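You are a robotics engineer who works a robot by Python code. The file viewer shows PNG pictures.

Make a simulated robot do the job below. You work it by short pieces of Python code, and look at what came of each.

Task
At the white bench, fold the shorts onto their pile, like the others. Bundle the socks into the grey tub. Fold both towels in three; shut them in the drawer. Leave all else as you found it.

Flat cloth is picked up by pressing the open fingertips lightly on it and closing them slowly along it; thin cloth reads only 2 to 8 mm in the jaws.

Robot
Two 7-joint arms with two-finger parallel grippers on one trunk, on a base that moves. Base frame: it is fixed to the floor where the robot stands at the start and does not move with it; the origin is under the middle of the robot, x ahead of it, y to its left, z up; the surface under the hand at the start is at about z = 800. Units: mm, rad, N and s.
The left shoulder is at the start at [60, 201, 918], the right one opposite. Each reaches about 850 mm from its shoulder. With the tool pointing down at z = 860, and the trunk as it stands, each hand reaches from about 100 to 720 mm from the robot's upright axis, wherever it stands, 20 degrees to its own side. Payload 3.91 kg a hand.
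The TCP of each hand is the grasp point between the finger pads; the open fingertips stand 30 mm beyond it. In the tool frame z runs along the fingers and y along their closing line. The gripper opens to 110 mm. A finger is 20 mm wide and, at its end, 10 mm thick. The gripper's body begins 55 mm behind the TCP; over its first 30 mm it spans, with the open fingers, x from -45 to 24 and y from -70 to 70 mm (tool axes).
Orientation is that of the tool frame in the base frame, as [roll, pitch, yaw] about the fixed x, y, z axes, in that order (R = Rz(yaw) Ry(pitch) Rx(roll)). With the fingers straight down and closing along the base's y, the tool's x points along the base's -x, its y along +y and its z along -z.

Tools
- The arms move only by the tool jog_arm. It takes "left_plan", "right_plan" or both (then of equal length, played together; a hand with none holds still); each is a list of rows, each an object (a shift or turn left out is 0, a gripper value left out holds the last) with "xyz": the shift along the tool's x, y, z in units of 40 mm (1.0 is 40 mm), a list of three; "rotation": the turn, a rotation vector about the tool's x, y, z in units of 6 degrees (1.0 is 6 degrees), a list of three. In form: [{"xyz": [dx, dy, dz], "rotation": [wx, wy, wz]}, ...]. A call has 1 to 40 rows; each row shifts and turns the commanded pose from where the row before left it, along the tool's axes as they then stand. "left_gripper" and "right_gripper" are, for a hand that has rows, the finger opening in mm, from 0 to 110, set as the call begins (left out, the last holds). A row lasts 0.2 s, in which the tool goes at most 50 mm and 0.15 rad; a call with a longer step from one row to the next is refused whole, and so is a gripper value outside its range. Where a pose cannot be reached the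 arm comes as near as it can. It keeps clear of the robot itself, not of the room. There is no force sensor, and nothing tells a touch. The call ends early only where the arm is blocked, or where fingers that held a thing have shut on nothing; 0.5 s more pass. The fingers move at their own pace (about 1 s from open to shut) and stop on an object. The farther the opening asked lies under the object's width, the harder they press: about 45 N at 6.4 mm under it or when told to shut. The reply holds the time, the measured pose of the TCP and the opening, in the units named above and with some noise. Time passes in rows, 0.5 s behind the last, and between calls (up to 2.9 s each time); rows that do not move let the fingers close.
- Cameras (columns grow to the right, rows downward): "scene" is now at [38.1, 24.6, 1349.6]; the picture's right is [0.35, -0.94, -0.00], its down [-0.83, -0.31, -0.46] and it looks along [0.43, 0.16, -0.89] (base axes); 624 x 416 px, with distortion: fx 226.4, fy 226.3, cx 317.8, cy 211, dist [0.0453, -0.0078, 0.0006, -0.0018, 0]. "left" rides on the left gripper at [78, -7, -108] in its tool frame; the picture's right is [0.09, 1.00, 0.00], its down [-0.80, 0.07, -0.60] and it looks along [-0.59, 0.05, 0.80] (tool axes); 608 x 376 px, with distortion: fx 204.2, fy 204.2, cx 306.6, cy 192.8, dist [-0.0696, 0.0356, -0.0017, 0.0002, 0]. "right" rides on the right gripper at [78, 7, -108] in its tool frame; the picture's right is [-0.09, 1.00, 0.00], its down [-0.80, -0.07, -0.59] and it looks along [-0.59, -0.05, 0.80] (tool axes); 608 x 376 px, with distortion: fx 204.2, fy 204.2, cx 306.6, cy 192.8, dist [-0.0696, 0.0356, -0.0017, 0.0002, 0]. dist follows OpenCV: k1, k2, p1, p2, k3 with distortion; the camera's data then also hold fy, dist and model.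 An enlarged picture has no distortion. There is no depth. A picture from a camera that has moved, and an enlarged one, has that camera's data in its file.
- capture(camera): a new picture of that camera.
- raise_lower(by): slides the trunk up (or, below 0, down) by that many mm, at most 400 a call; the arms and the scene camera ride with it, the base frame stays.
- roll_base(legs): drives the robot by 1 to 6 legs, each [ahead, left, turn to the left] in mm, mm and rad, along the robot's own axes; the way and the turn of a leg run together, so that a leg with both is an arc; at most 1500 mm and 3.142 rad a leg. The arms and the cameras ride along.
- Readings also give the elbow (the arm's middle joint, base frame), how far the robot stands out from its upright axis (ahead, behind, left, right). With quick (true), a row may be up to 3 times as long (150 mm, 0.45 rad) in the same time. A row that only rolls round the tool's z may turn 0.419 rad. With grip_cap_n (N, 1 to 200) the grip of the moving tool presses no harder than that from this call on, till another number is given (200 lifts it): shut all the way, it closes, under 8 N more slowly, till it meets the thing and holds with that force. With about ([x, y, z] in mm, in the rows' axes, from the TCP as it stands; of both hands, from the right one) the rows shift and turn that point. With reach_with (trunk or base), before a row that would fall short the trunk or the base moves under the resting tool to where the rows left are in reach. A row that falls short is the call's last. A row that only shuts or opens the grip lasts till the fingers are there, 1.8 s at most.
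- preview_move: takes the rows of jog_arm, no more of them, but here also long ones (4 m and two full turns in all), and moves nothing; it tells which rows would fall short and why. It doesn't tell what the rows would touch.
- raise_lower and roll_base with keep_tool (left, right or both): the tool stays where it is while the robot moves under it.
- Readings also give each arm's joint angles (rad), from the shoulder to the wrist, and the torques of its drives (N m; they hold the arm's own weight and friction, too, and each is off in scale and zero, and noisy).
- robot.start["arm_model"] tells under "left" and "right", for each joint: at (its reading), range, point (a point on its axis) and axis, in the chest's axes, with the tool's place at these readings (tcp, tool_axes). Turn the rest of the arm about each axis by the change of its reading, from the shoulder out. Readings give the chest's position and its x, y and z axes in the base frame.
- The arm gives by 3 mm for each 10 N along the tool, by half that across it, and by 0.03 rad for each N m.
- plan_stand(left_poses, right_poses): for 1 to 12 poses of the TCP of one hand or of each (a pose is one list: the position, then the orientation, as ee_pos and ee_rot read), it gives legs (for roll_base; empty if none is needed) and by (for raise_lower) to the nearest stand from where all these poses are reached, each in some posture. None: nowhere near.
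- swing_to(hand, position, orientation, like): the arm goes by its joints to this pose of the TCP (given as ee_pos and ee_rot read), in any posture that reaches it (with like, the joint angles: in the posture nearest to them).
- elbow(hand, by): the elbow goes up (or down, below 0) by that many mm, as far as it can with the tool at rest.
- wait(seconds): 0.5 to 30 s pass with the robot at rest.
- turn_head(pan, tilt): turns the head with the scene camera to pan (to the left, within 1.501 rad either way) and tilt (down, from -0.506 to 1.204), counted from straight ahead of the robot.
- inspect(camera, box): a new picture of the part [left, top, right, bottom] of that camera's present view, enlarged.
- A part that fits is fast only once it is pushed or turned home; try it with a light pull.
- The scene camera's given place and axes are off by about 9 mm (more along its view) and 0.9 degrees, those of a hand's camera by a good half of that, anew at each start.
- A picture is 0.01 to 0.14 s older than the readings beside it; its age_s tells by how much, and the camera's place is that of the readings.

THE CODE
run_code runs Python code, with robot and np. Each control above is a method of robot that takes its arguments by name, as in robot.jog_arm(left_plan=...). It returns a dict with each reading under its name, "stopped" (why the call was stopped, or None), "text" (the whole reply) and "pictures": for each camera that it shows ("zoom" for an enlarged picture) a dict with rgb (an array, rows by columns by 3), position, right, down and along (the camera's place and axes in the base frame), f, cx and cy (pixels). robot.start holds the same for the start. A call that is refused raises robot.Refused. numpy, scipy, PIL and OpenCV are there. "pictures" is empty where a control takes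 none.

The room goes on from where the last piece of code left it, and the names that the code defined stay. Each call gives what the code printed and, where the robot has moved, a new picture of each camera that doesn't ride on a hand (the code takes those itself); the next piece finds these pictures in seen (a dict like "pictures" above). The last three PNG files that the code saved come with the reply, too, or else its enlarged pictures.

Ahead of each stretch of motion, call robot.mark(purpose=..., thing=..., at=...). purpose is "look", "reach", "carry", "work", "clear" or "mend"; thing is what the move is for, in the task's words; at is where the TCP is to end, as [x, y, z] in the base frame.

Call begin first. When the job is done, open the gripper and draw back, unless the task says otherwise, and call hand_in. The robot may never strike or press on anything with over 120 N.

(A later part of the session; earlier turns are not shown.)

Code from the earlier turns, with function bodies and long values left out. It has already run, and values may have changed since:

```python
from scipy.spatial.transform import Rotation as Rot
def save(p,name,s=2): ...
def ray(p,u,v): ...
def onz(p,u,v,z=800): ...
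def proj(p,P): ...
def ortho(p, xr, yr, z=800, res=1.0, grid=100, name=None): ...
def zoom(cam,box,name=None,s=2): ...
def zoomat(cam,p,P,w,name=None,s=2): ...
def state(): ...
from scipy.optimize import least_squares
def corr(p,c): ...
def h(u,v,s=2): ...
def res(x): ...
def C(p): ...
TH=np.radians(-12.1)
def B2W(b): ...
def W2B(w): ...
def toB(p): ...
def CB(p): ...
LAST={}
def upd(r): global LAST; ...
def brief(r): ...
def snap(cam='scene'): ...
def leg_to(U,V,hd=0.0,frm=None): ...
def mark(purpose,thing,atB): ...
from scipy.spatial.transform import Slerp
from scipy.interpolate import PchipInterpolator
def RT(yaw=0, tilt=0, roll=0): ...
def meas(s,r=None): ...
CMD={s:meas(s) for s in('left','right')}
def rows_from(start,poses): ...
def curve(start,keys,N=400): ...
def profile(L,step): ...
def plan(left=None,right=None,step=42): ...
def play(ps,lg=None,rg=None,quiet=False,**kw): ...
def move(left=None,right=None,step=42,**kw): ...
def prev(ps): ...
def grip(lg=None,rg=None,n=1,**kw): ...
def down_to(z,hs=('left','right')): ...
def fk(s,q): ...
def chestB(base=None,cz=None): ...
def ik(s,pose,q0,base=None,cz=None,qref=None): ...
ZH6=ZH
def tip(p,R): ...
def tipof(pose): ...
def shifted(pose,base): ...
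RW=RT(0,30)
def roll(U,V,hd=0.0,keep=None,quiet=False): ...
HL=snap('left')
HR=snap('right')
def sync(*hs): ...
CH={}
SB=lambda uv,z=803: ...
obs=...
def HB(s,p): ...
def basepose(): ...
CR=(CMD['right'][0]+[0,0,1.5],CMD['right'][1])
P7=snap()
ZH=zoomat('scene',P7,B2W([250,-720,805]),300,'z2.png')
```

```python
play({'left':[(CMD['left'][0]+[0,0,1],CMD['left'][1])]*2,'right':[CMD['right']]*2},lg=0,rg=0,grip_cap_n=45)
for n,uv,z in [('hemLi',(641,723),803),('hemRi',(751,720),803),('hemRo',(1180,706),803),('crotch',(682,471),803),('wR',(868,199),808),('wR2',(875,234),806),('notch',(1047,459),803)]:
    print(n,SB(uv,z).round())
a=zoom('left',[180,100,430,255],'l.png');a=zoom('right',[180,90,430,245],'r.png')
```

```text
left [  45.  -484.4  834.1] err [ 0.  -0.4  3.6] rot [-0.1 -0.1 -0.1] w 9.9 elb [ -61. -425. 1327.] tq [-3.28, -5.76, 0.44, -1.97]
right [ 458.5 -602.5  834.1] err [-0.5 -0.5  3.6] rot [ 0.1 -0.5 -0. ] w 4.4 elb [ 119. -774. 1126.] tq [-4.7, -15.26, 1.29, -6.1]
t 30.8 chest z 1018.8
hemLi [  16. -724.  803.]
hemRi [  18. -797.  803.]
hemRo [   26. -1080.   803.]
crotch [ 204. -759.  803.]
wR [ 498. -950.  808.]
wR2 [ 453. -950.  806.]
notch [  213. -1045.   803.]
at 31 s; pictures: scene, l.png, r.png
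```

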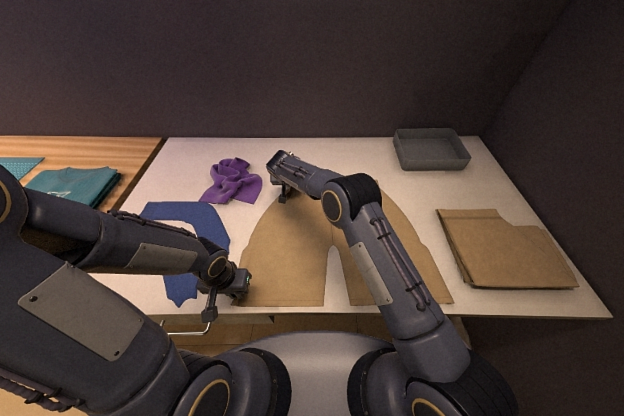

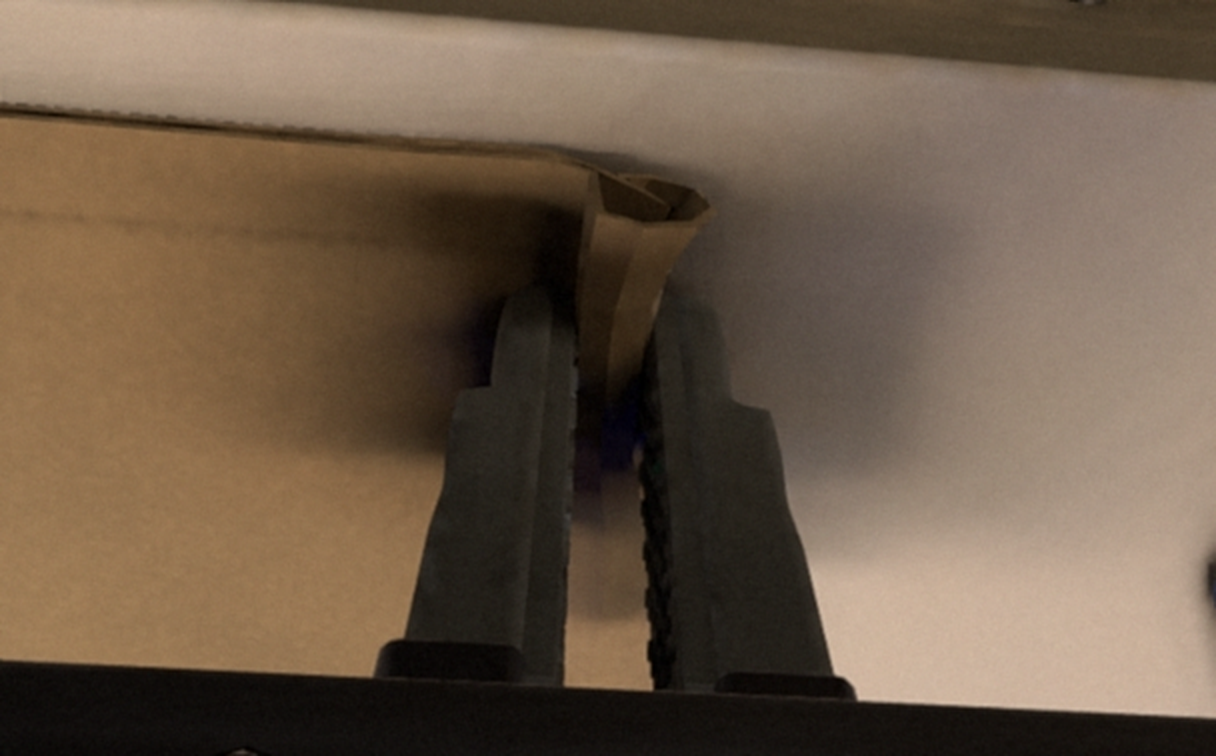

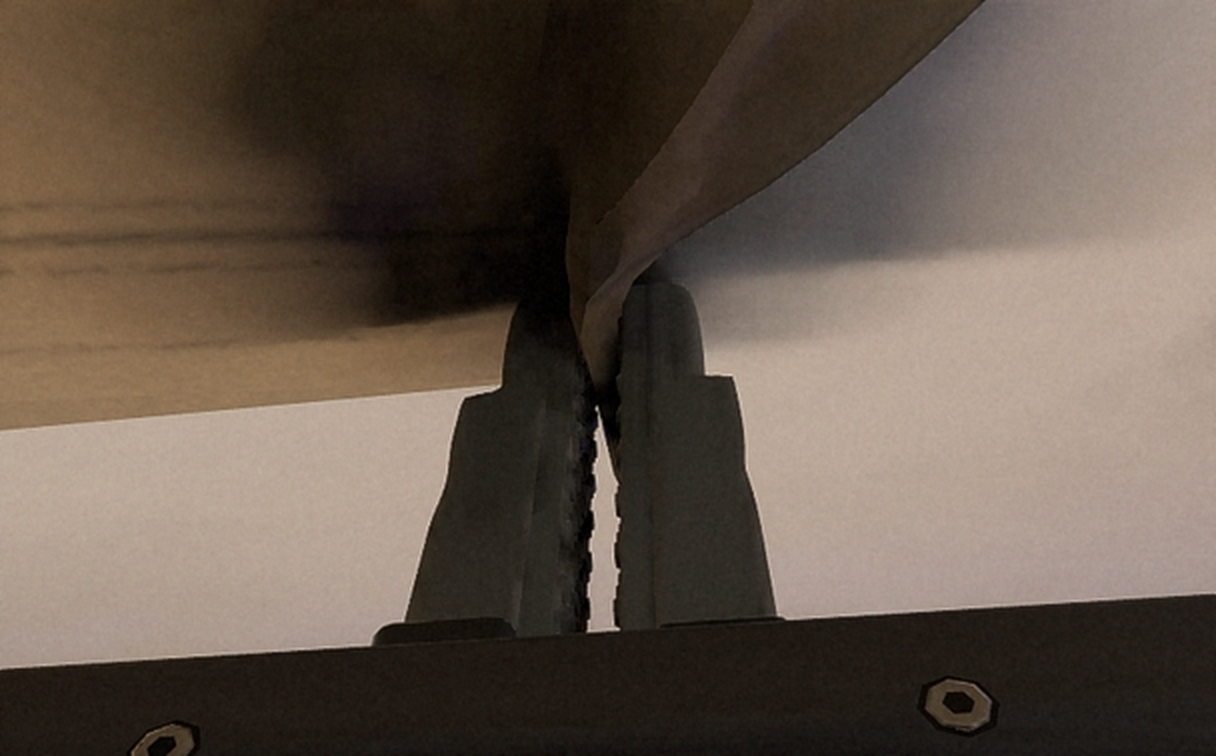

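```python
mark('work','shorts',[53,-1036,842])
tl=[(45,-497,845),(46,-540,915),(47,-618,972)]; tr=[(474,-605,828),(474,-613,856),(474,-628,880)]
move(left=[tip(t,RT()) for t in tl],right=[tip(t,RW) for t in tr],step=30)
P7=snap();ZH=zoomat('scene',P7,B2W([250,-720,805]),330,'z2.png')
save(snap('right'),'r.png')
```

```text
left [  46.5 -618.2 1002.8] err [-0.5 -0.2  0.8] rot [ 0.1 -0.1 -0.2] w 7.8 elb [-146. -411. 1341.] tq [-2.91, -6.02, 2.12, -7.06]
right [ 458.4 -628.6  907. ] err [-0.6 -0.6  1. ] rot [ 0. -0. -0.] w 4.4 elb [ 108. -800. 1174.] tq [-5.78, -18.26, 2.12, -8.29]
t 33.4 chest z 1018.7
at 34 s; pictures: scene, z2.png, r.png
```

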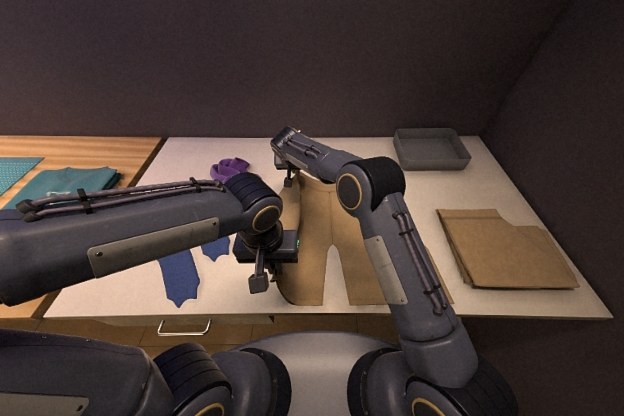

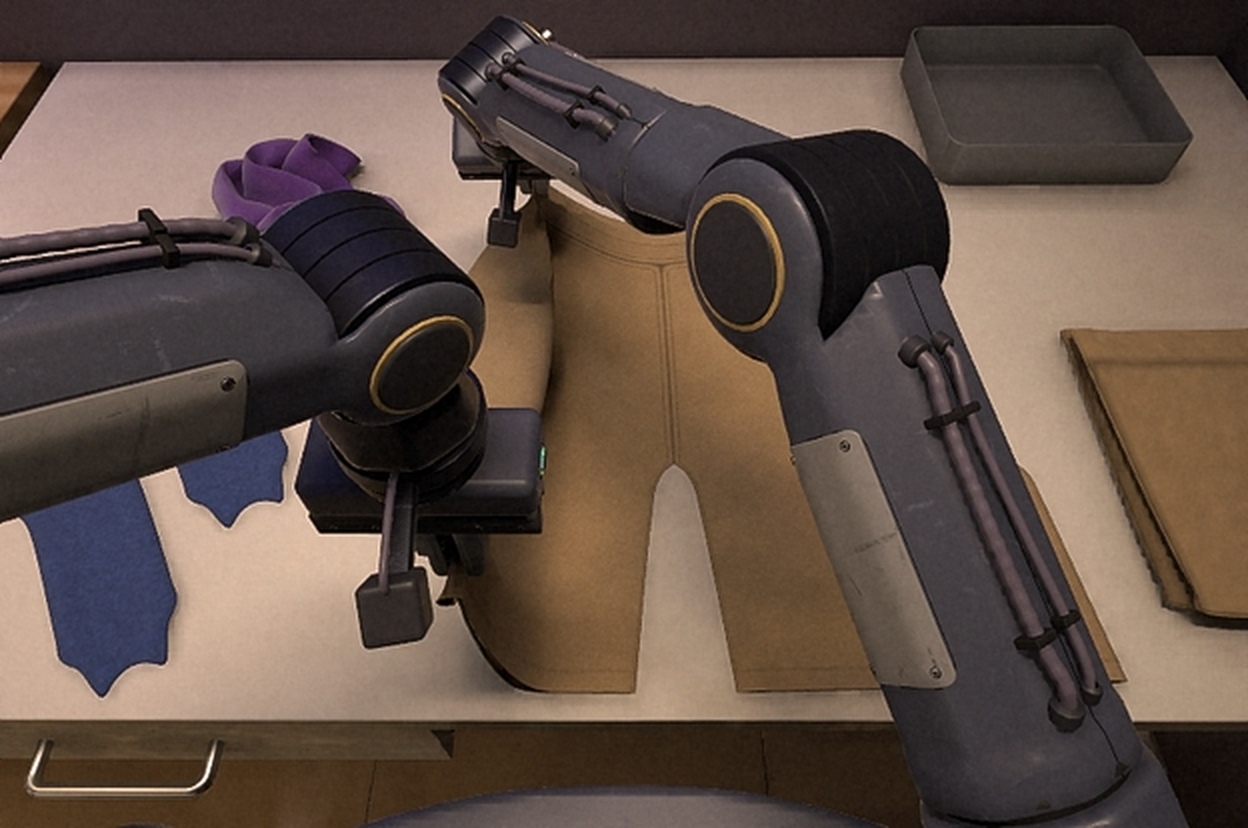

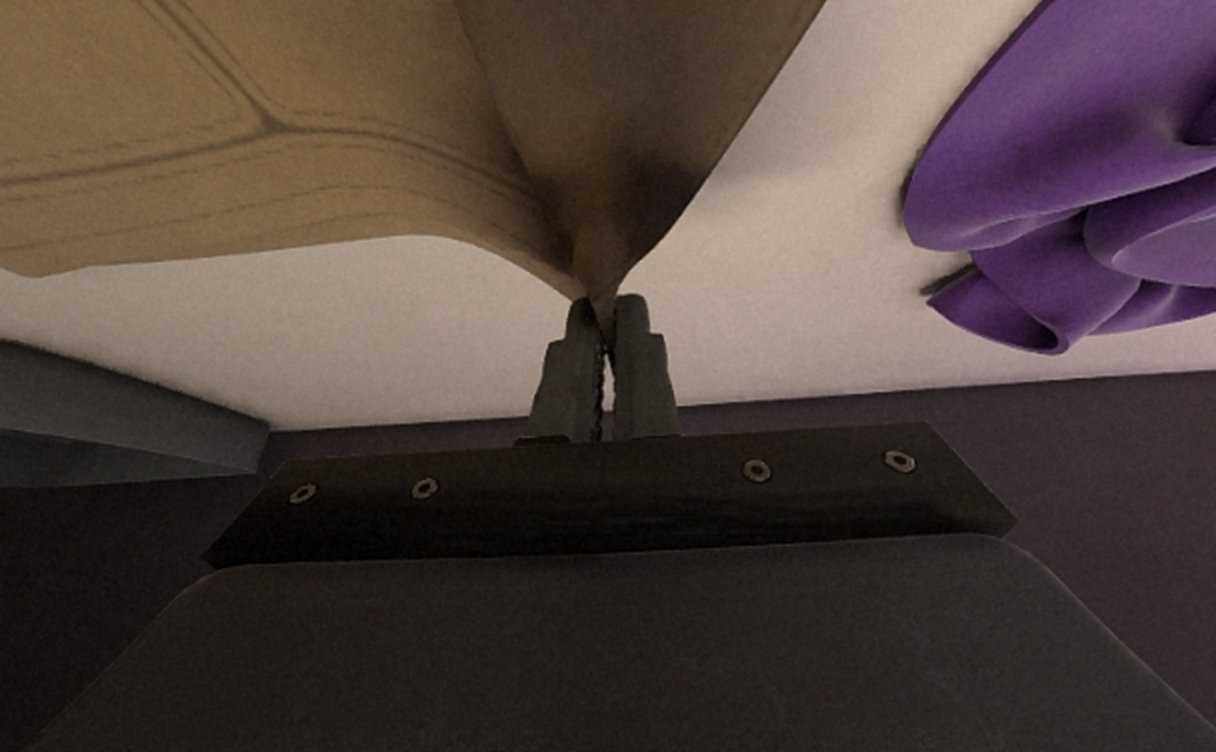

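```python
b=basepose(); roll(b[0],b[1]-255,0); sync()
P7=snap();ZH=zoomat('scene',P7,B2W([250,-900,805]),330,'z2.png')
save(snap('right'),'r.png');save(snap('left'),'l.png')
```

```text
base [-2.29991e+02 -9.65438e+02 -1.00000e-03] stopped None t 36.3 [710.0, 290.0, 380.0, 300.0]
left [  46.  -871.6 1002.5] err [-0.4  0.2  0.5]
right [ 457.7 -881.6  906.7] err [-0.7  0.6  0.7]
at 37 s; pictures: scene, z2.png, r.png, l.png
```

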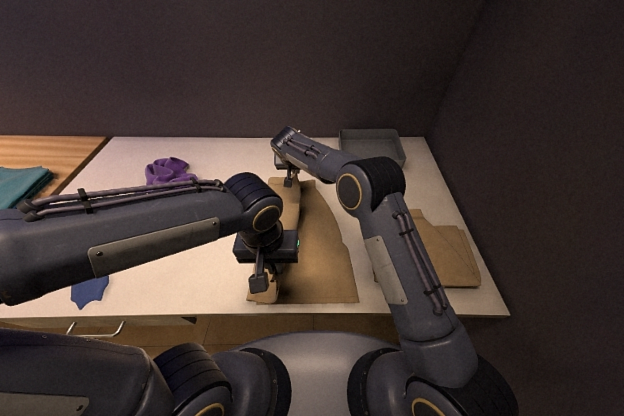

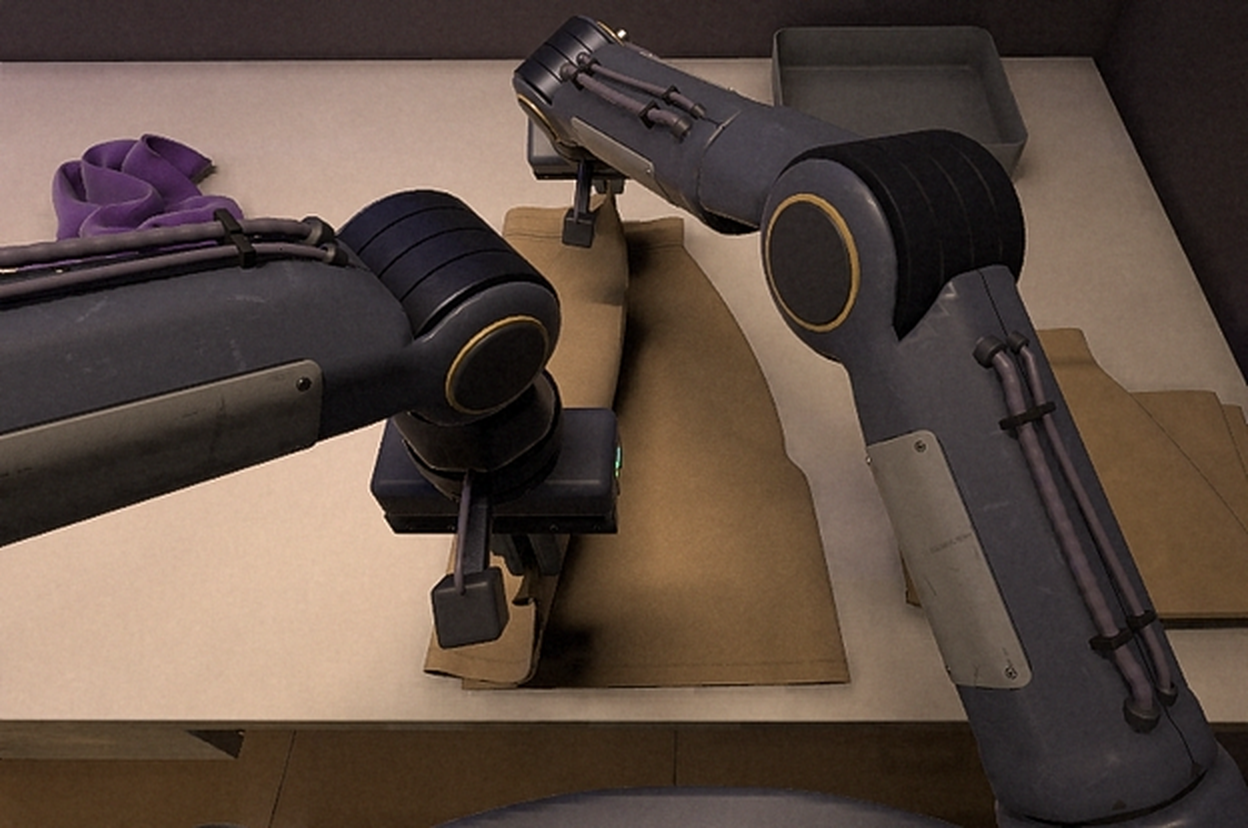

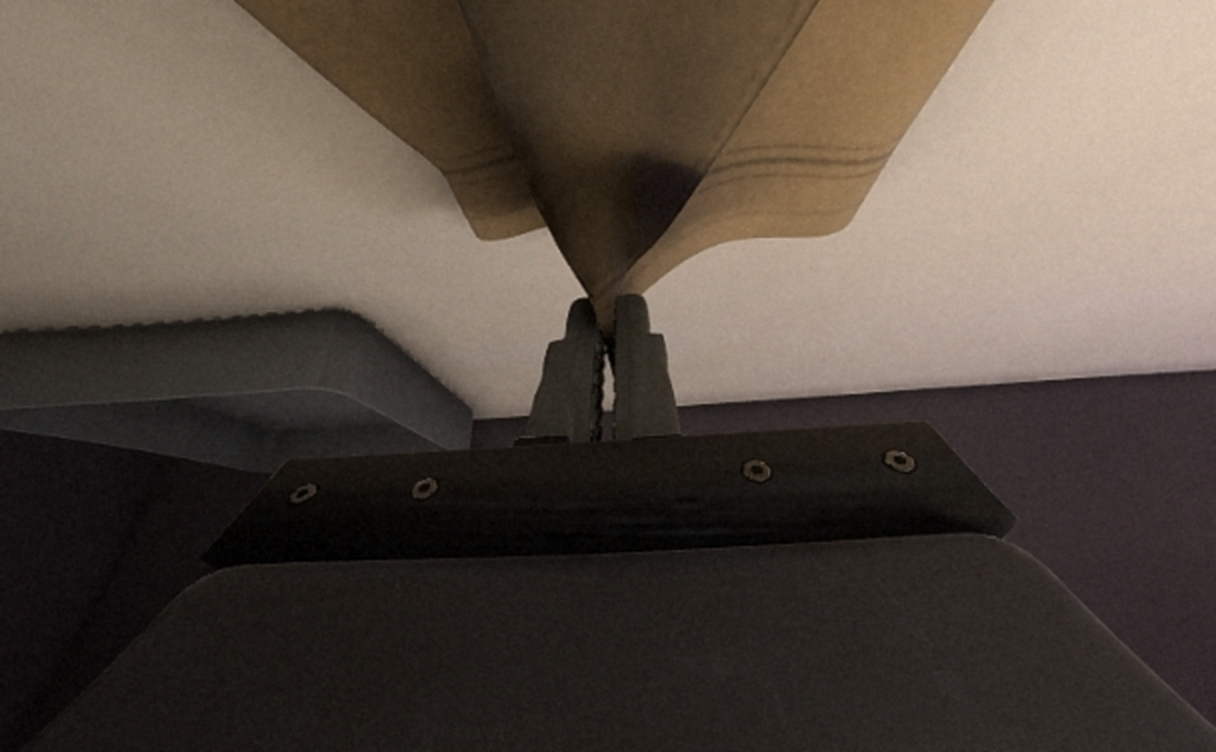

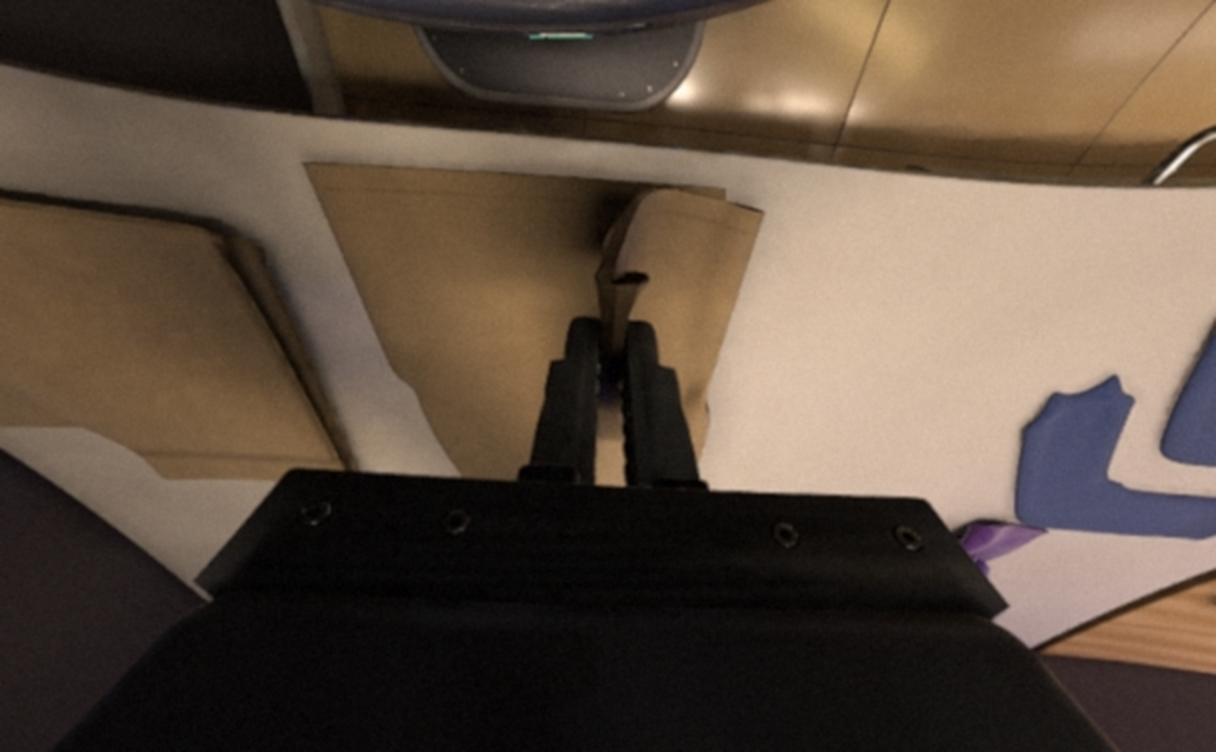

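```python
def sync_path(keysL,keysR,n):
    # both lists have equal counts; timing shared per key
    out={}
    for s,keys in(('left',keysL),('right',keysR)):
        if not keys: continue
        P=np.array([tipof(CMD[s])]+[k[0] for k in keys],float); RR=Rot.from_matrix([CMD[s][1]]+[k[1] for k in keys])
        t=np.arange(len(P)); f=PchipInterpolator(t,P); sl=Slerp(t,RR)
        w=np.r_[0.5,np.ones(n-3),0.7,0.35]; a=np.clip(np.cumsum(w)/w.sum()*t[-1],0,t[-1])
        out[s]=[tip(f(x),sl(x).as_matrix()) for x in a]
    return out
for rl,rr in((-40,-40),(-25,-40),(-15,-40),(0,-40)):
    ps=sync_path([((50,-950,930),RT(0,0,rl*.3)),((53,-1010,870),RT(0,0,rl*.7)),((54,-1040,820),RT(0,0,rl))],[((474,-892,862),RT(0,27,rr*.4)),((474,-902,840),RT(0,25,rr*.8)),((474,-908,820),RT(0,22,rr))],12)
    print(rl,rr); prev(ps)
```

```text
-40 -40
left hand would fall short: row 7, 8, 9, 10, 11, 12 (row 7: the arm would meet the other arm; short by 15.0 mm and 0.052 rad; no clear posture reaches the last pose from here; it does with the base 0.0 mm ahead and -100.0 to the left; it does with the tool turned by [-0.297, 0.349, 0.244] rad about the base axes; with reach_with the robot looks for a place from which the rows are in reach)
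-25 -40
left hand would fall short: row 10, 11, 12 (row 10: the arm would meet the other arm; short by 17.0 mm and 0.035 rad; another posture of the arm reaches the last pose; with reach_with the robot looks for a place from which the rows are in reach)
-15 -40
every row is in reach
0 -40
every row is in reach
at 37 s; pictures: scene
```

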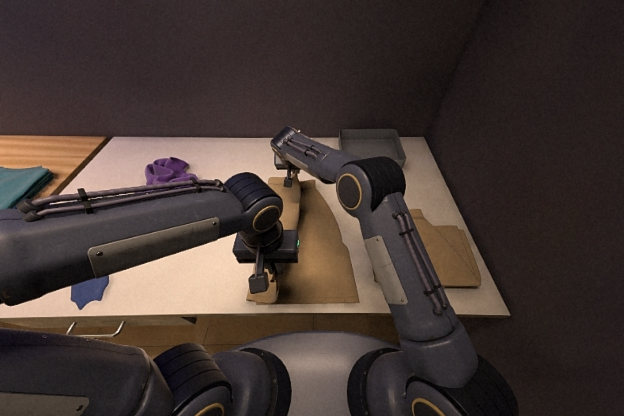

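```python
rl,rr=-15,-40
ps=sync_path([((50,-950,930),RT(0,0,rl*.3)),((53,-1010,870),RT(0,0,rl*.7)),((54,-1040,820),RT(0,0,rl))],[((474,-892,862),RT(0,27,rr*.4)),((474,-902,840),RT(0,25,rr*.8)),((474,-908,820),RT(0,22,rr))],13)
play(ps)
P7=snap();ZH=zoomat('scene',P7,B2W([250,-900,805]),260,'z2.png')
save(snap('right'),'r.png');save(snap('left'),'l.png')
```

```text
left [   53.5 -1047.7   849.4] err [-0.5  0.1  0.4] rot [-0.  0. -0.] w 3.4 elb [  -8. -903. 1282.] tq [-4.13, -16.98, 2.54, -5.09]
right [ 465.4 -927.8  842.5] err [ 0.  -0.5  1.2] rot [ 0.1  0.1 -0. ] w 4.4 elb [  156. -1220.  1088.] tq [-6.71, -16.92, 5.94, -5.1]
t 40.9 chest z 1018.7
at 41 s; pictures: scene, z2.png, r.png, l.png
```

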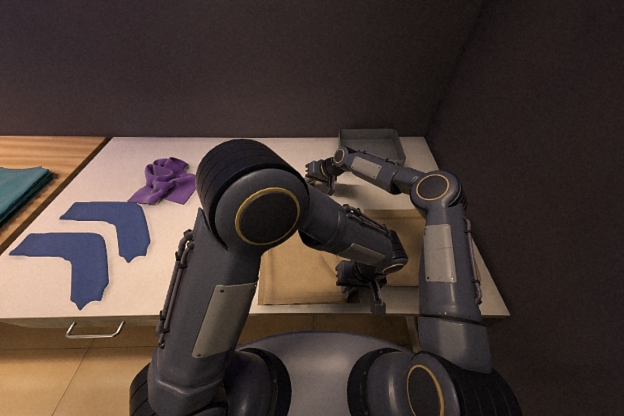

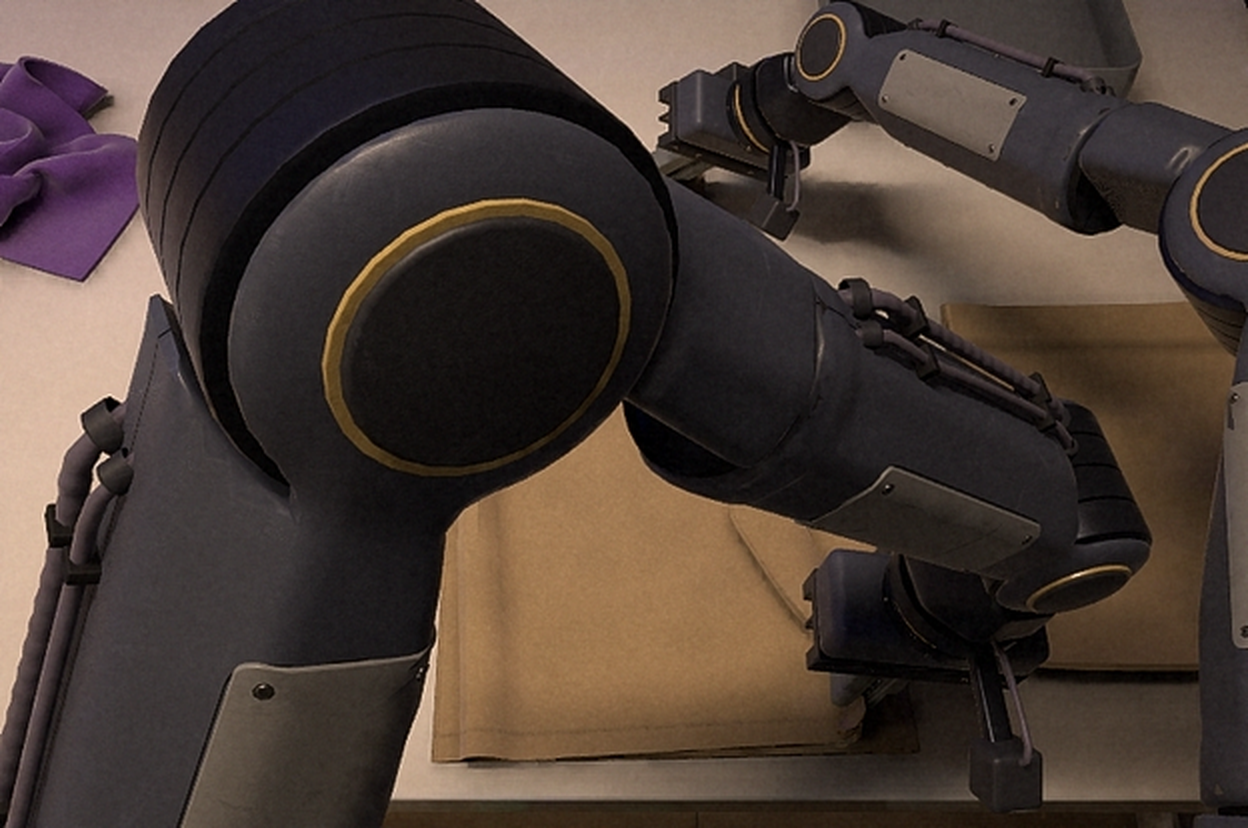

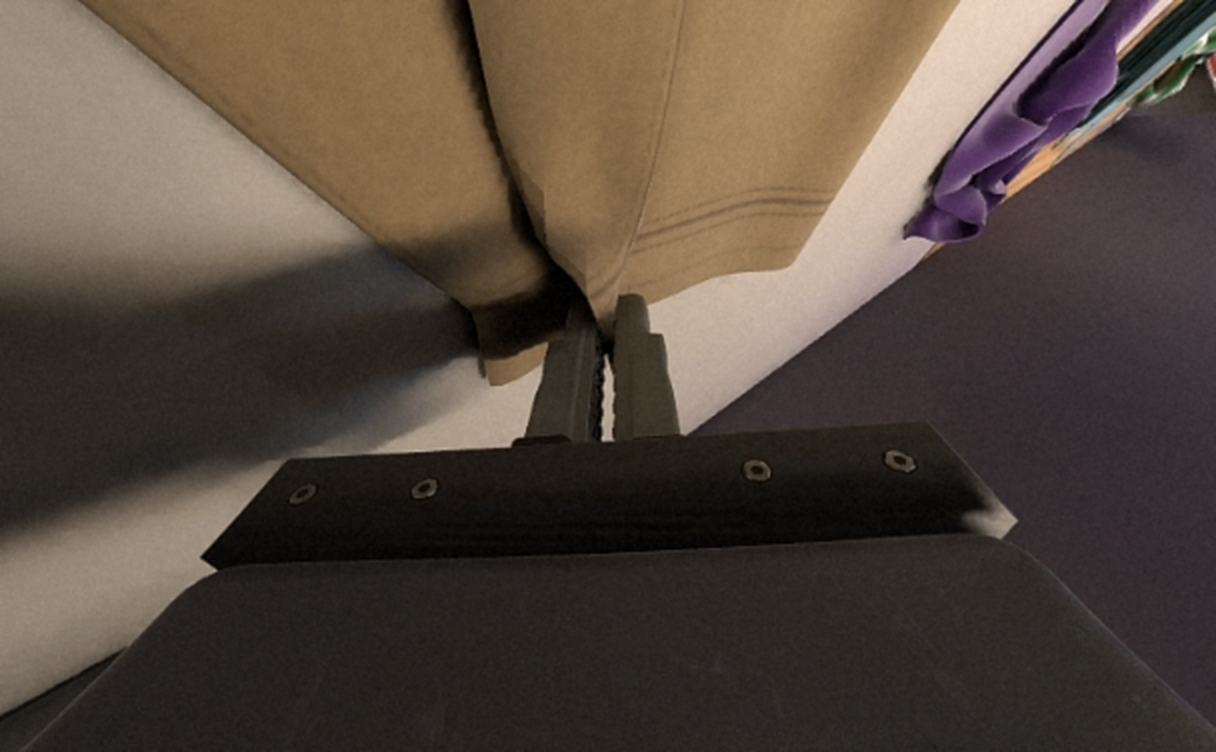

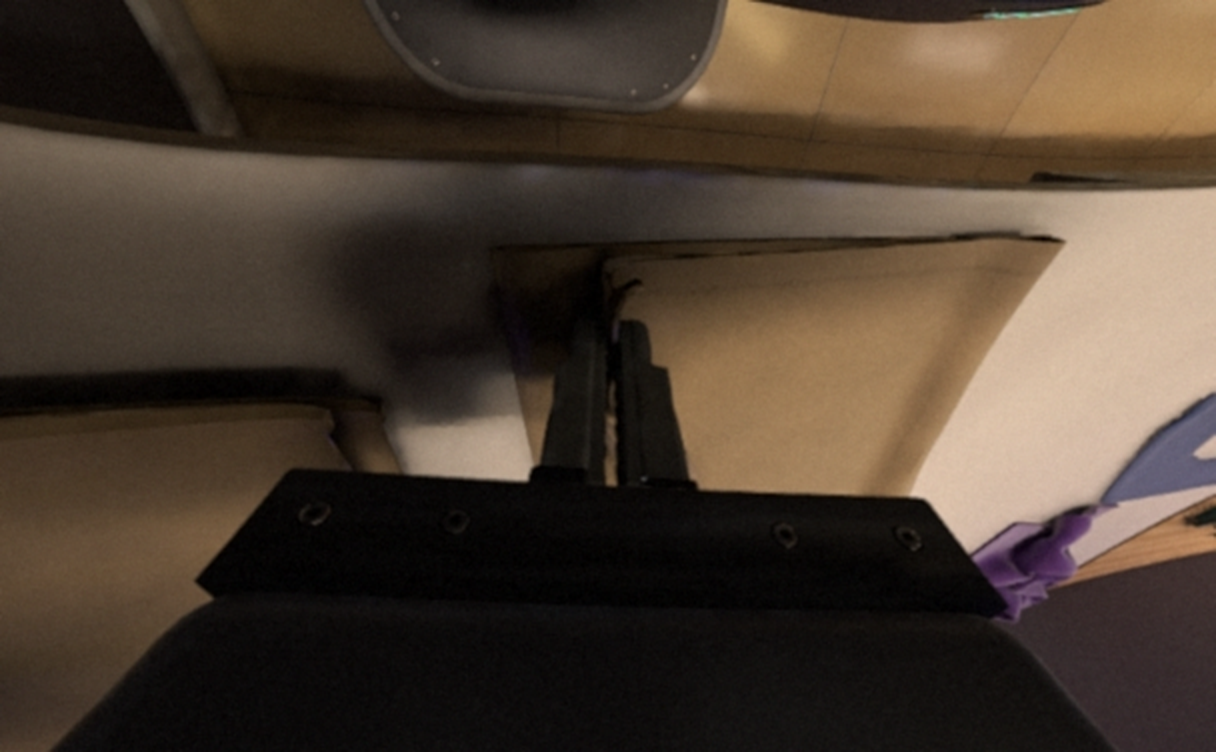

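```python
mark('clear','shorts',[53,-1047,850])
grip(lg=44,rg=36,n=2)
save(snap('right'),'r.png');save(snap('left'),'l.png')
```

```text
left [   53.3 -1047.5   849.3] err [-0.7  0.3  0.3] rot [ 0.1  0.1 -0. ] w 43.2 elb [  -7. -903. 1282.] tq [-4.01, -16.84, 2.21, -5.19]
right [ 465.2 -926.4  844.7] err [-0.2  0.9  3.4] rot [ 0.3  0.1 -0.1] w 36.0 elb [  156. -1220.  1088.] tq [-4.72, -15.62, 4.59, -4.53]
t 42.0 chest z 1018.7
at 42 s; pictures: scene, r.png, l.png
```

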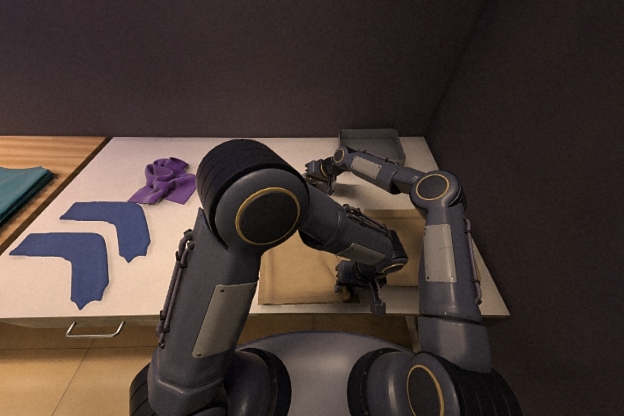

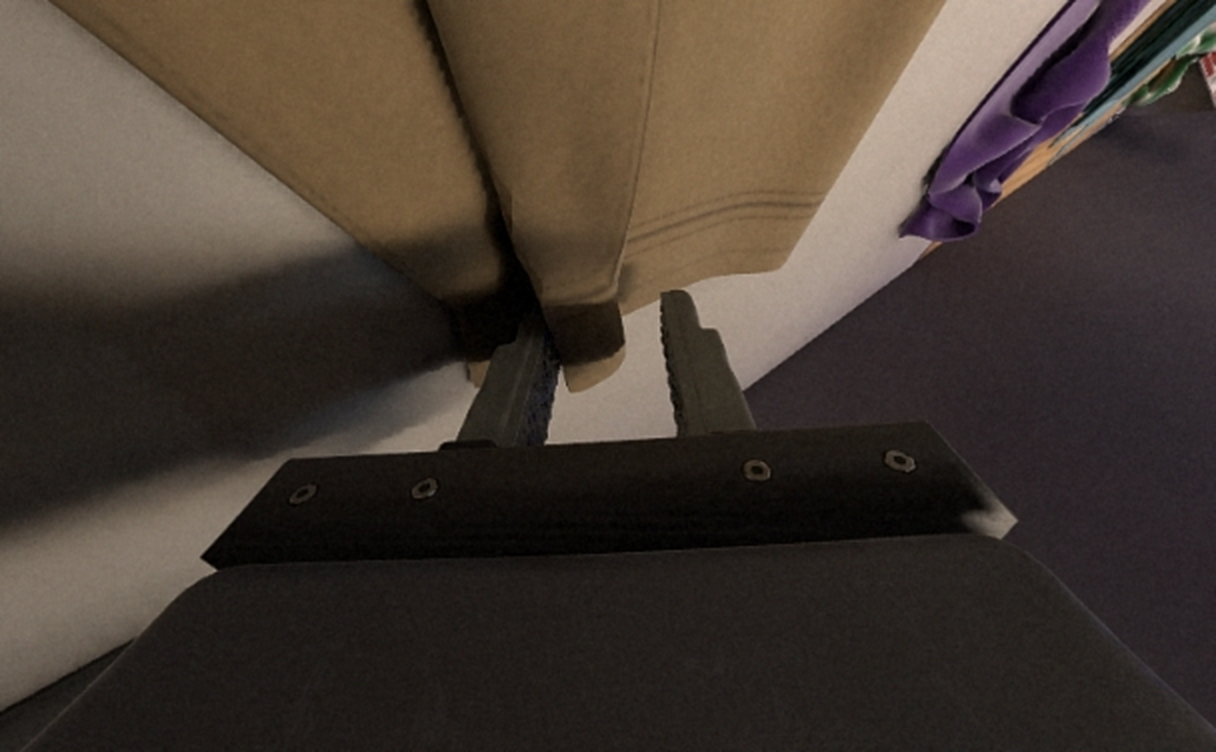

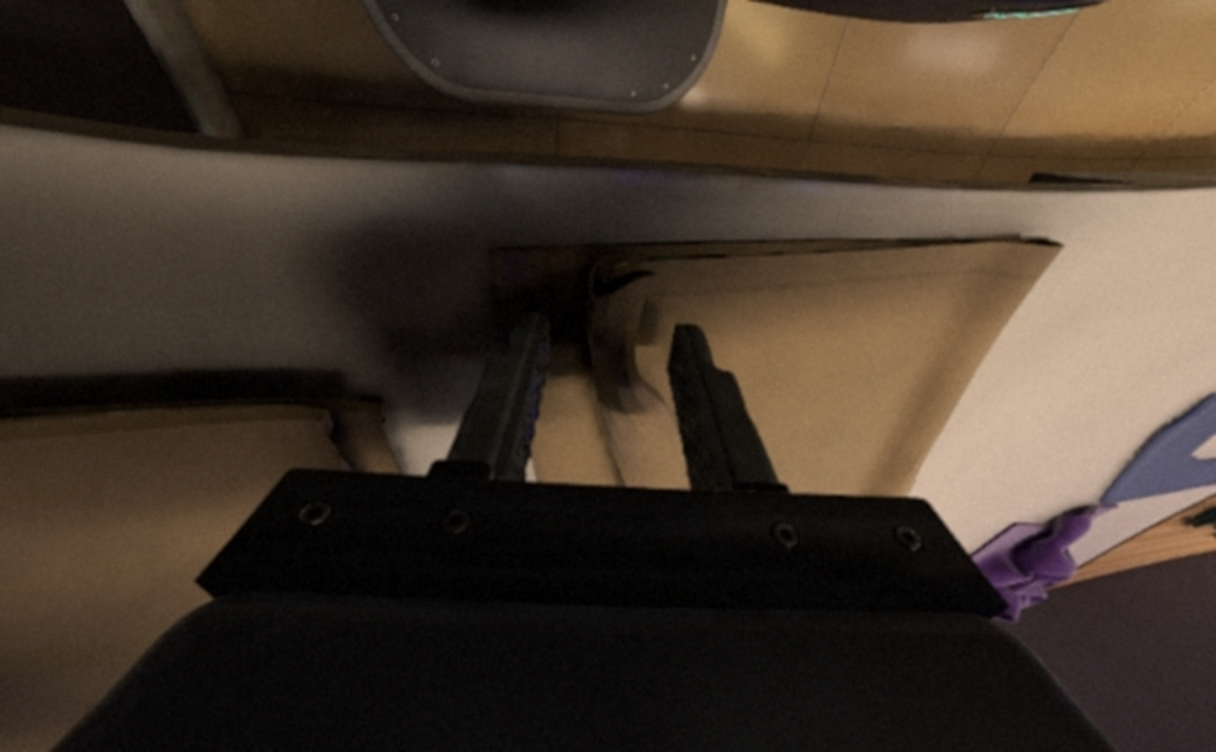

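```python
mark('clear','shorts',[130,-740,930])
move(left=[tip((54,-1040,860),RT(0,0,-10)),tip((70,-930,900),RT()),tip((130,-720,900),RT())],right=[tip((474,-912,850),RT(0,22,-35)),tip((420,-1000,900),RT(0,15,-15)),tip((340,-1080,900),RT(0,0,0))])
P7=snap();ZH=zoomat('scene',P7,B2W([250,-900,805]),240,'z2.png')
ortho(CB(ZH),(-20,540),(-1150,-700),z=806,res=0.6,grid=50,name='a.png');
```

```text
left [ 129.5 -720.   931.6] err [-0.5 -0.   1.6] rot [ 0.3  0.2 -0.2] w 43.2 elb [-107. -660. 1334.] tq [-3.98, -9.75, 3.1, -6.04]
right [  339.5 -1080.4   930.1] err [-0.5 -0.4  0.1] rot [ 0.2 -0.1 -0. ] w 36.4 elb [   77. -1217.  1244.] tq [-4.92, -14.46, 4.04, -6.04]
t 45.6 chest z 1018.8
at 46 s; pictures: scene, z2.png, a.png
```

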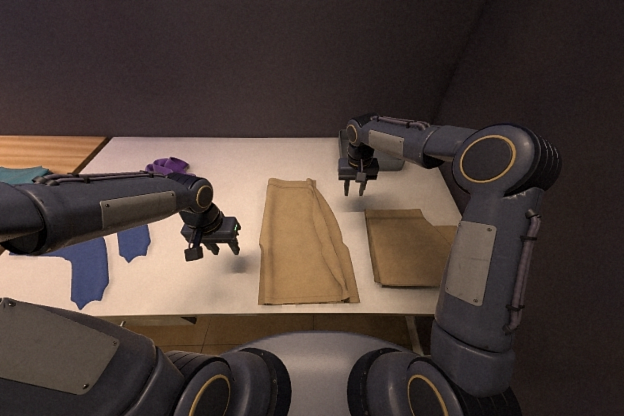

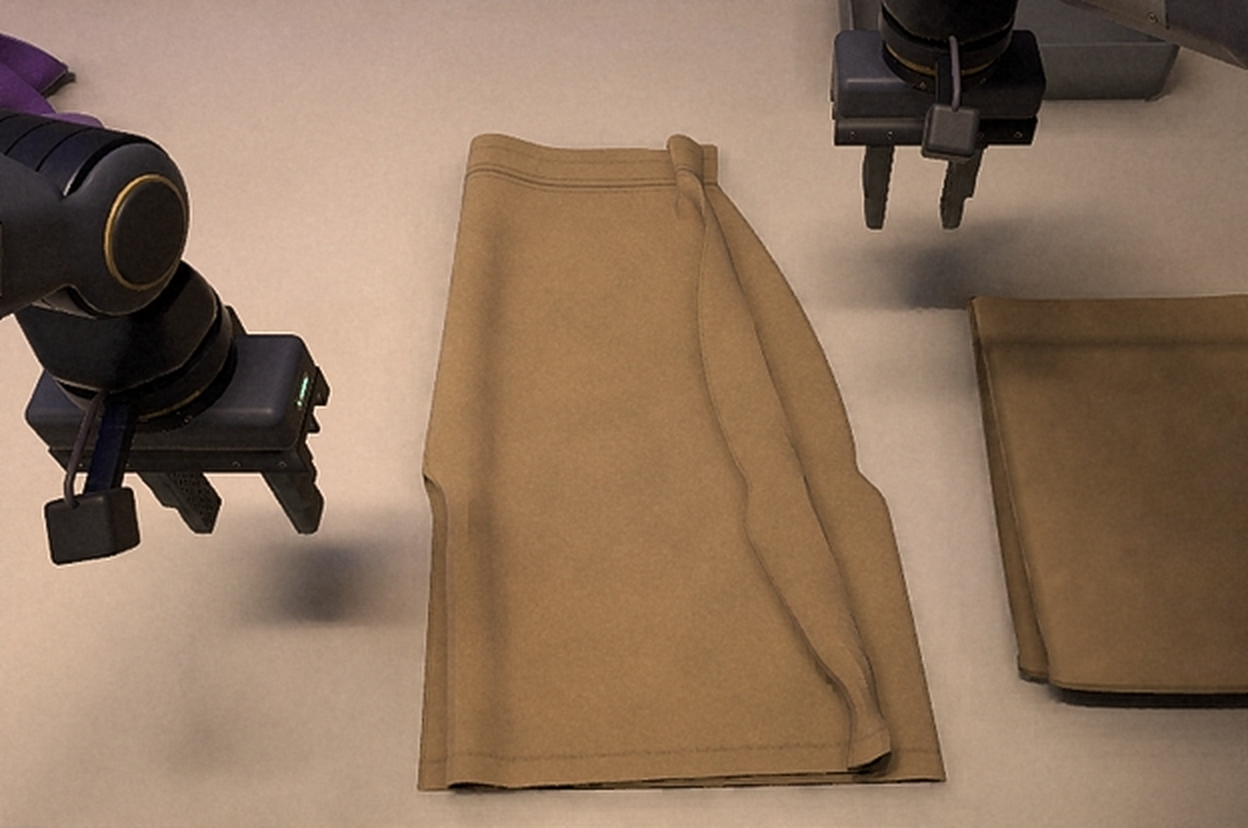

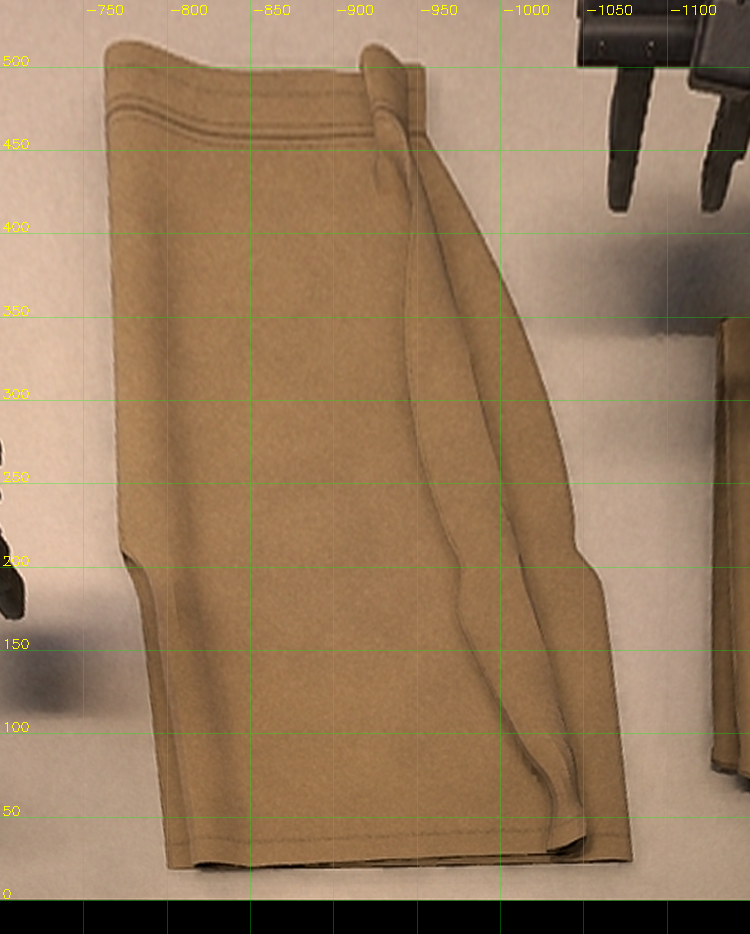

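```python
mark('mend','shorts',[280,-1070,845])
Rb=RT(-76)
move(right=[tip((280,-980,870),RT(-45)),tip((243,-925,830),Rb),tip((240,-925,808),Rb)],rg=110)
save(snap('right'),'r0.png')
move(right=[tip((262,-1013,808),Rb),tip((275,-1065,812),Rb),tip((280,-1085,850),Rb)],step=18)
P7=snap();ZH=zoomat('scene',P7,B2W([250,-900,805]),240,'z2.png')
save(snap('right'),'r.png')
```

```text
right [ 240.5 -925.   838.7] err [ 0.5 -0.   0.7] rot [-0.1 -0.1  0.1] w 109.5 elb [   64. -1085.  1248.] tq [-4.21, -14.22, 2.54, -5.51]
t 49.5 chest z 1019.3
right [  279.9 -1085.7   881.2] err [-0.1 -0.7  1.2] rot [-0.1 -0.1  0.1] w 109.5 elb [   51. -1190.  1274.] tq [-4.73, -11.51, 2.43, -5.6]
t 52.5 chest z 1019.1
at 53 s; pictures: scene, r0.png, z2.png, r.png
```

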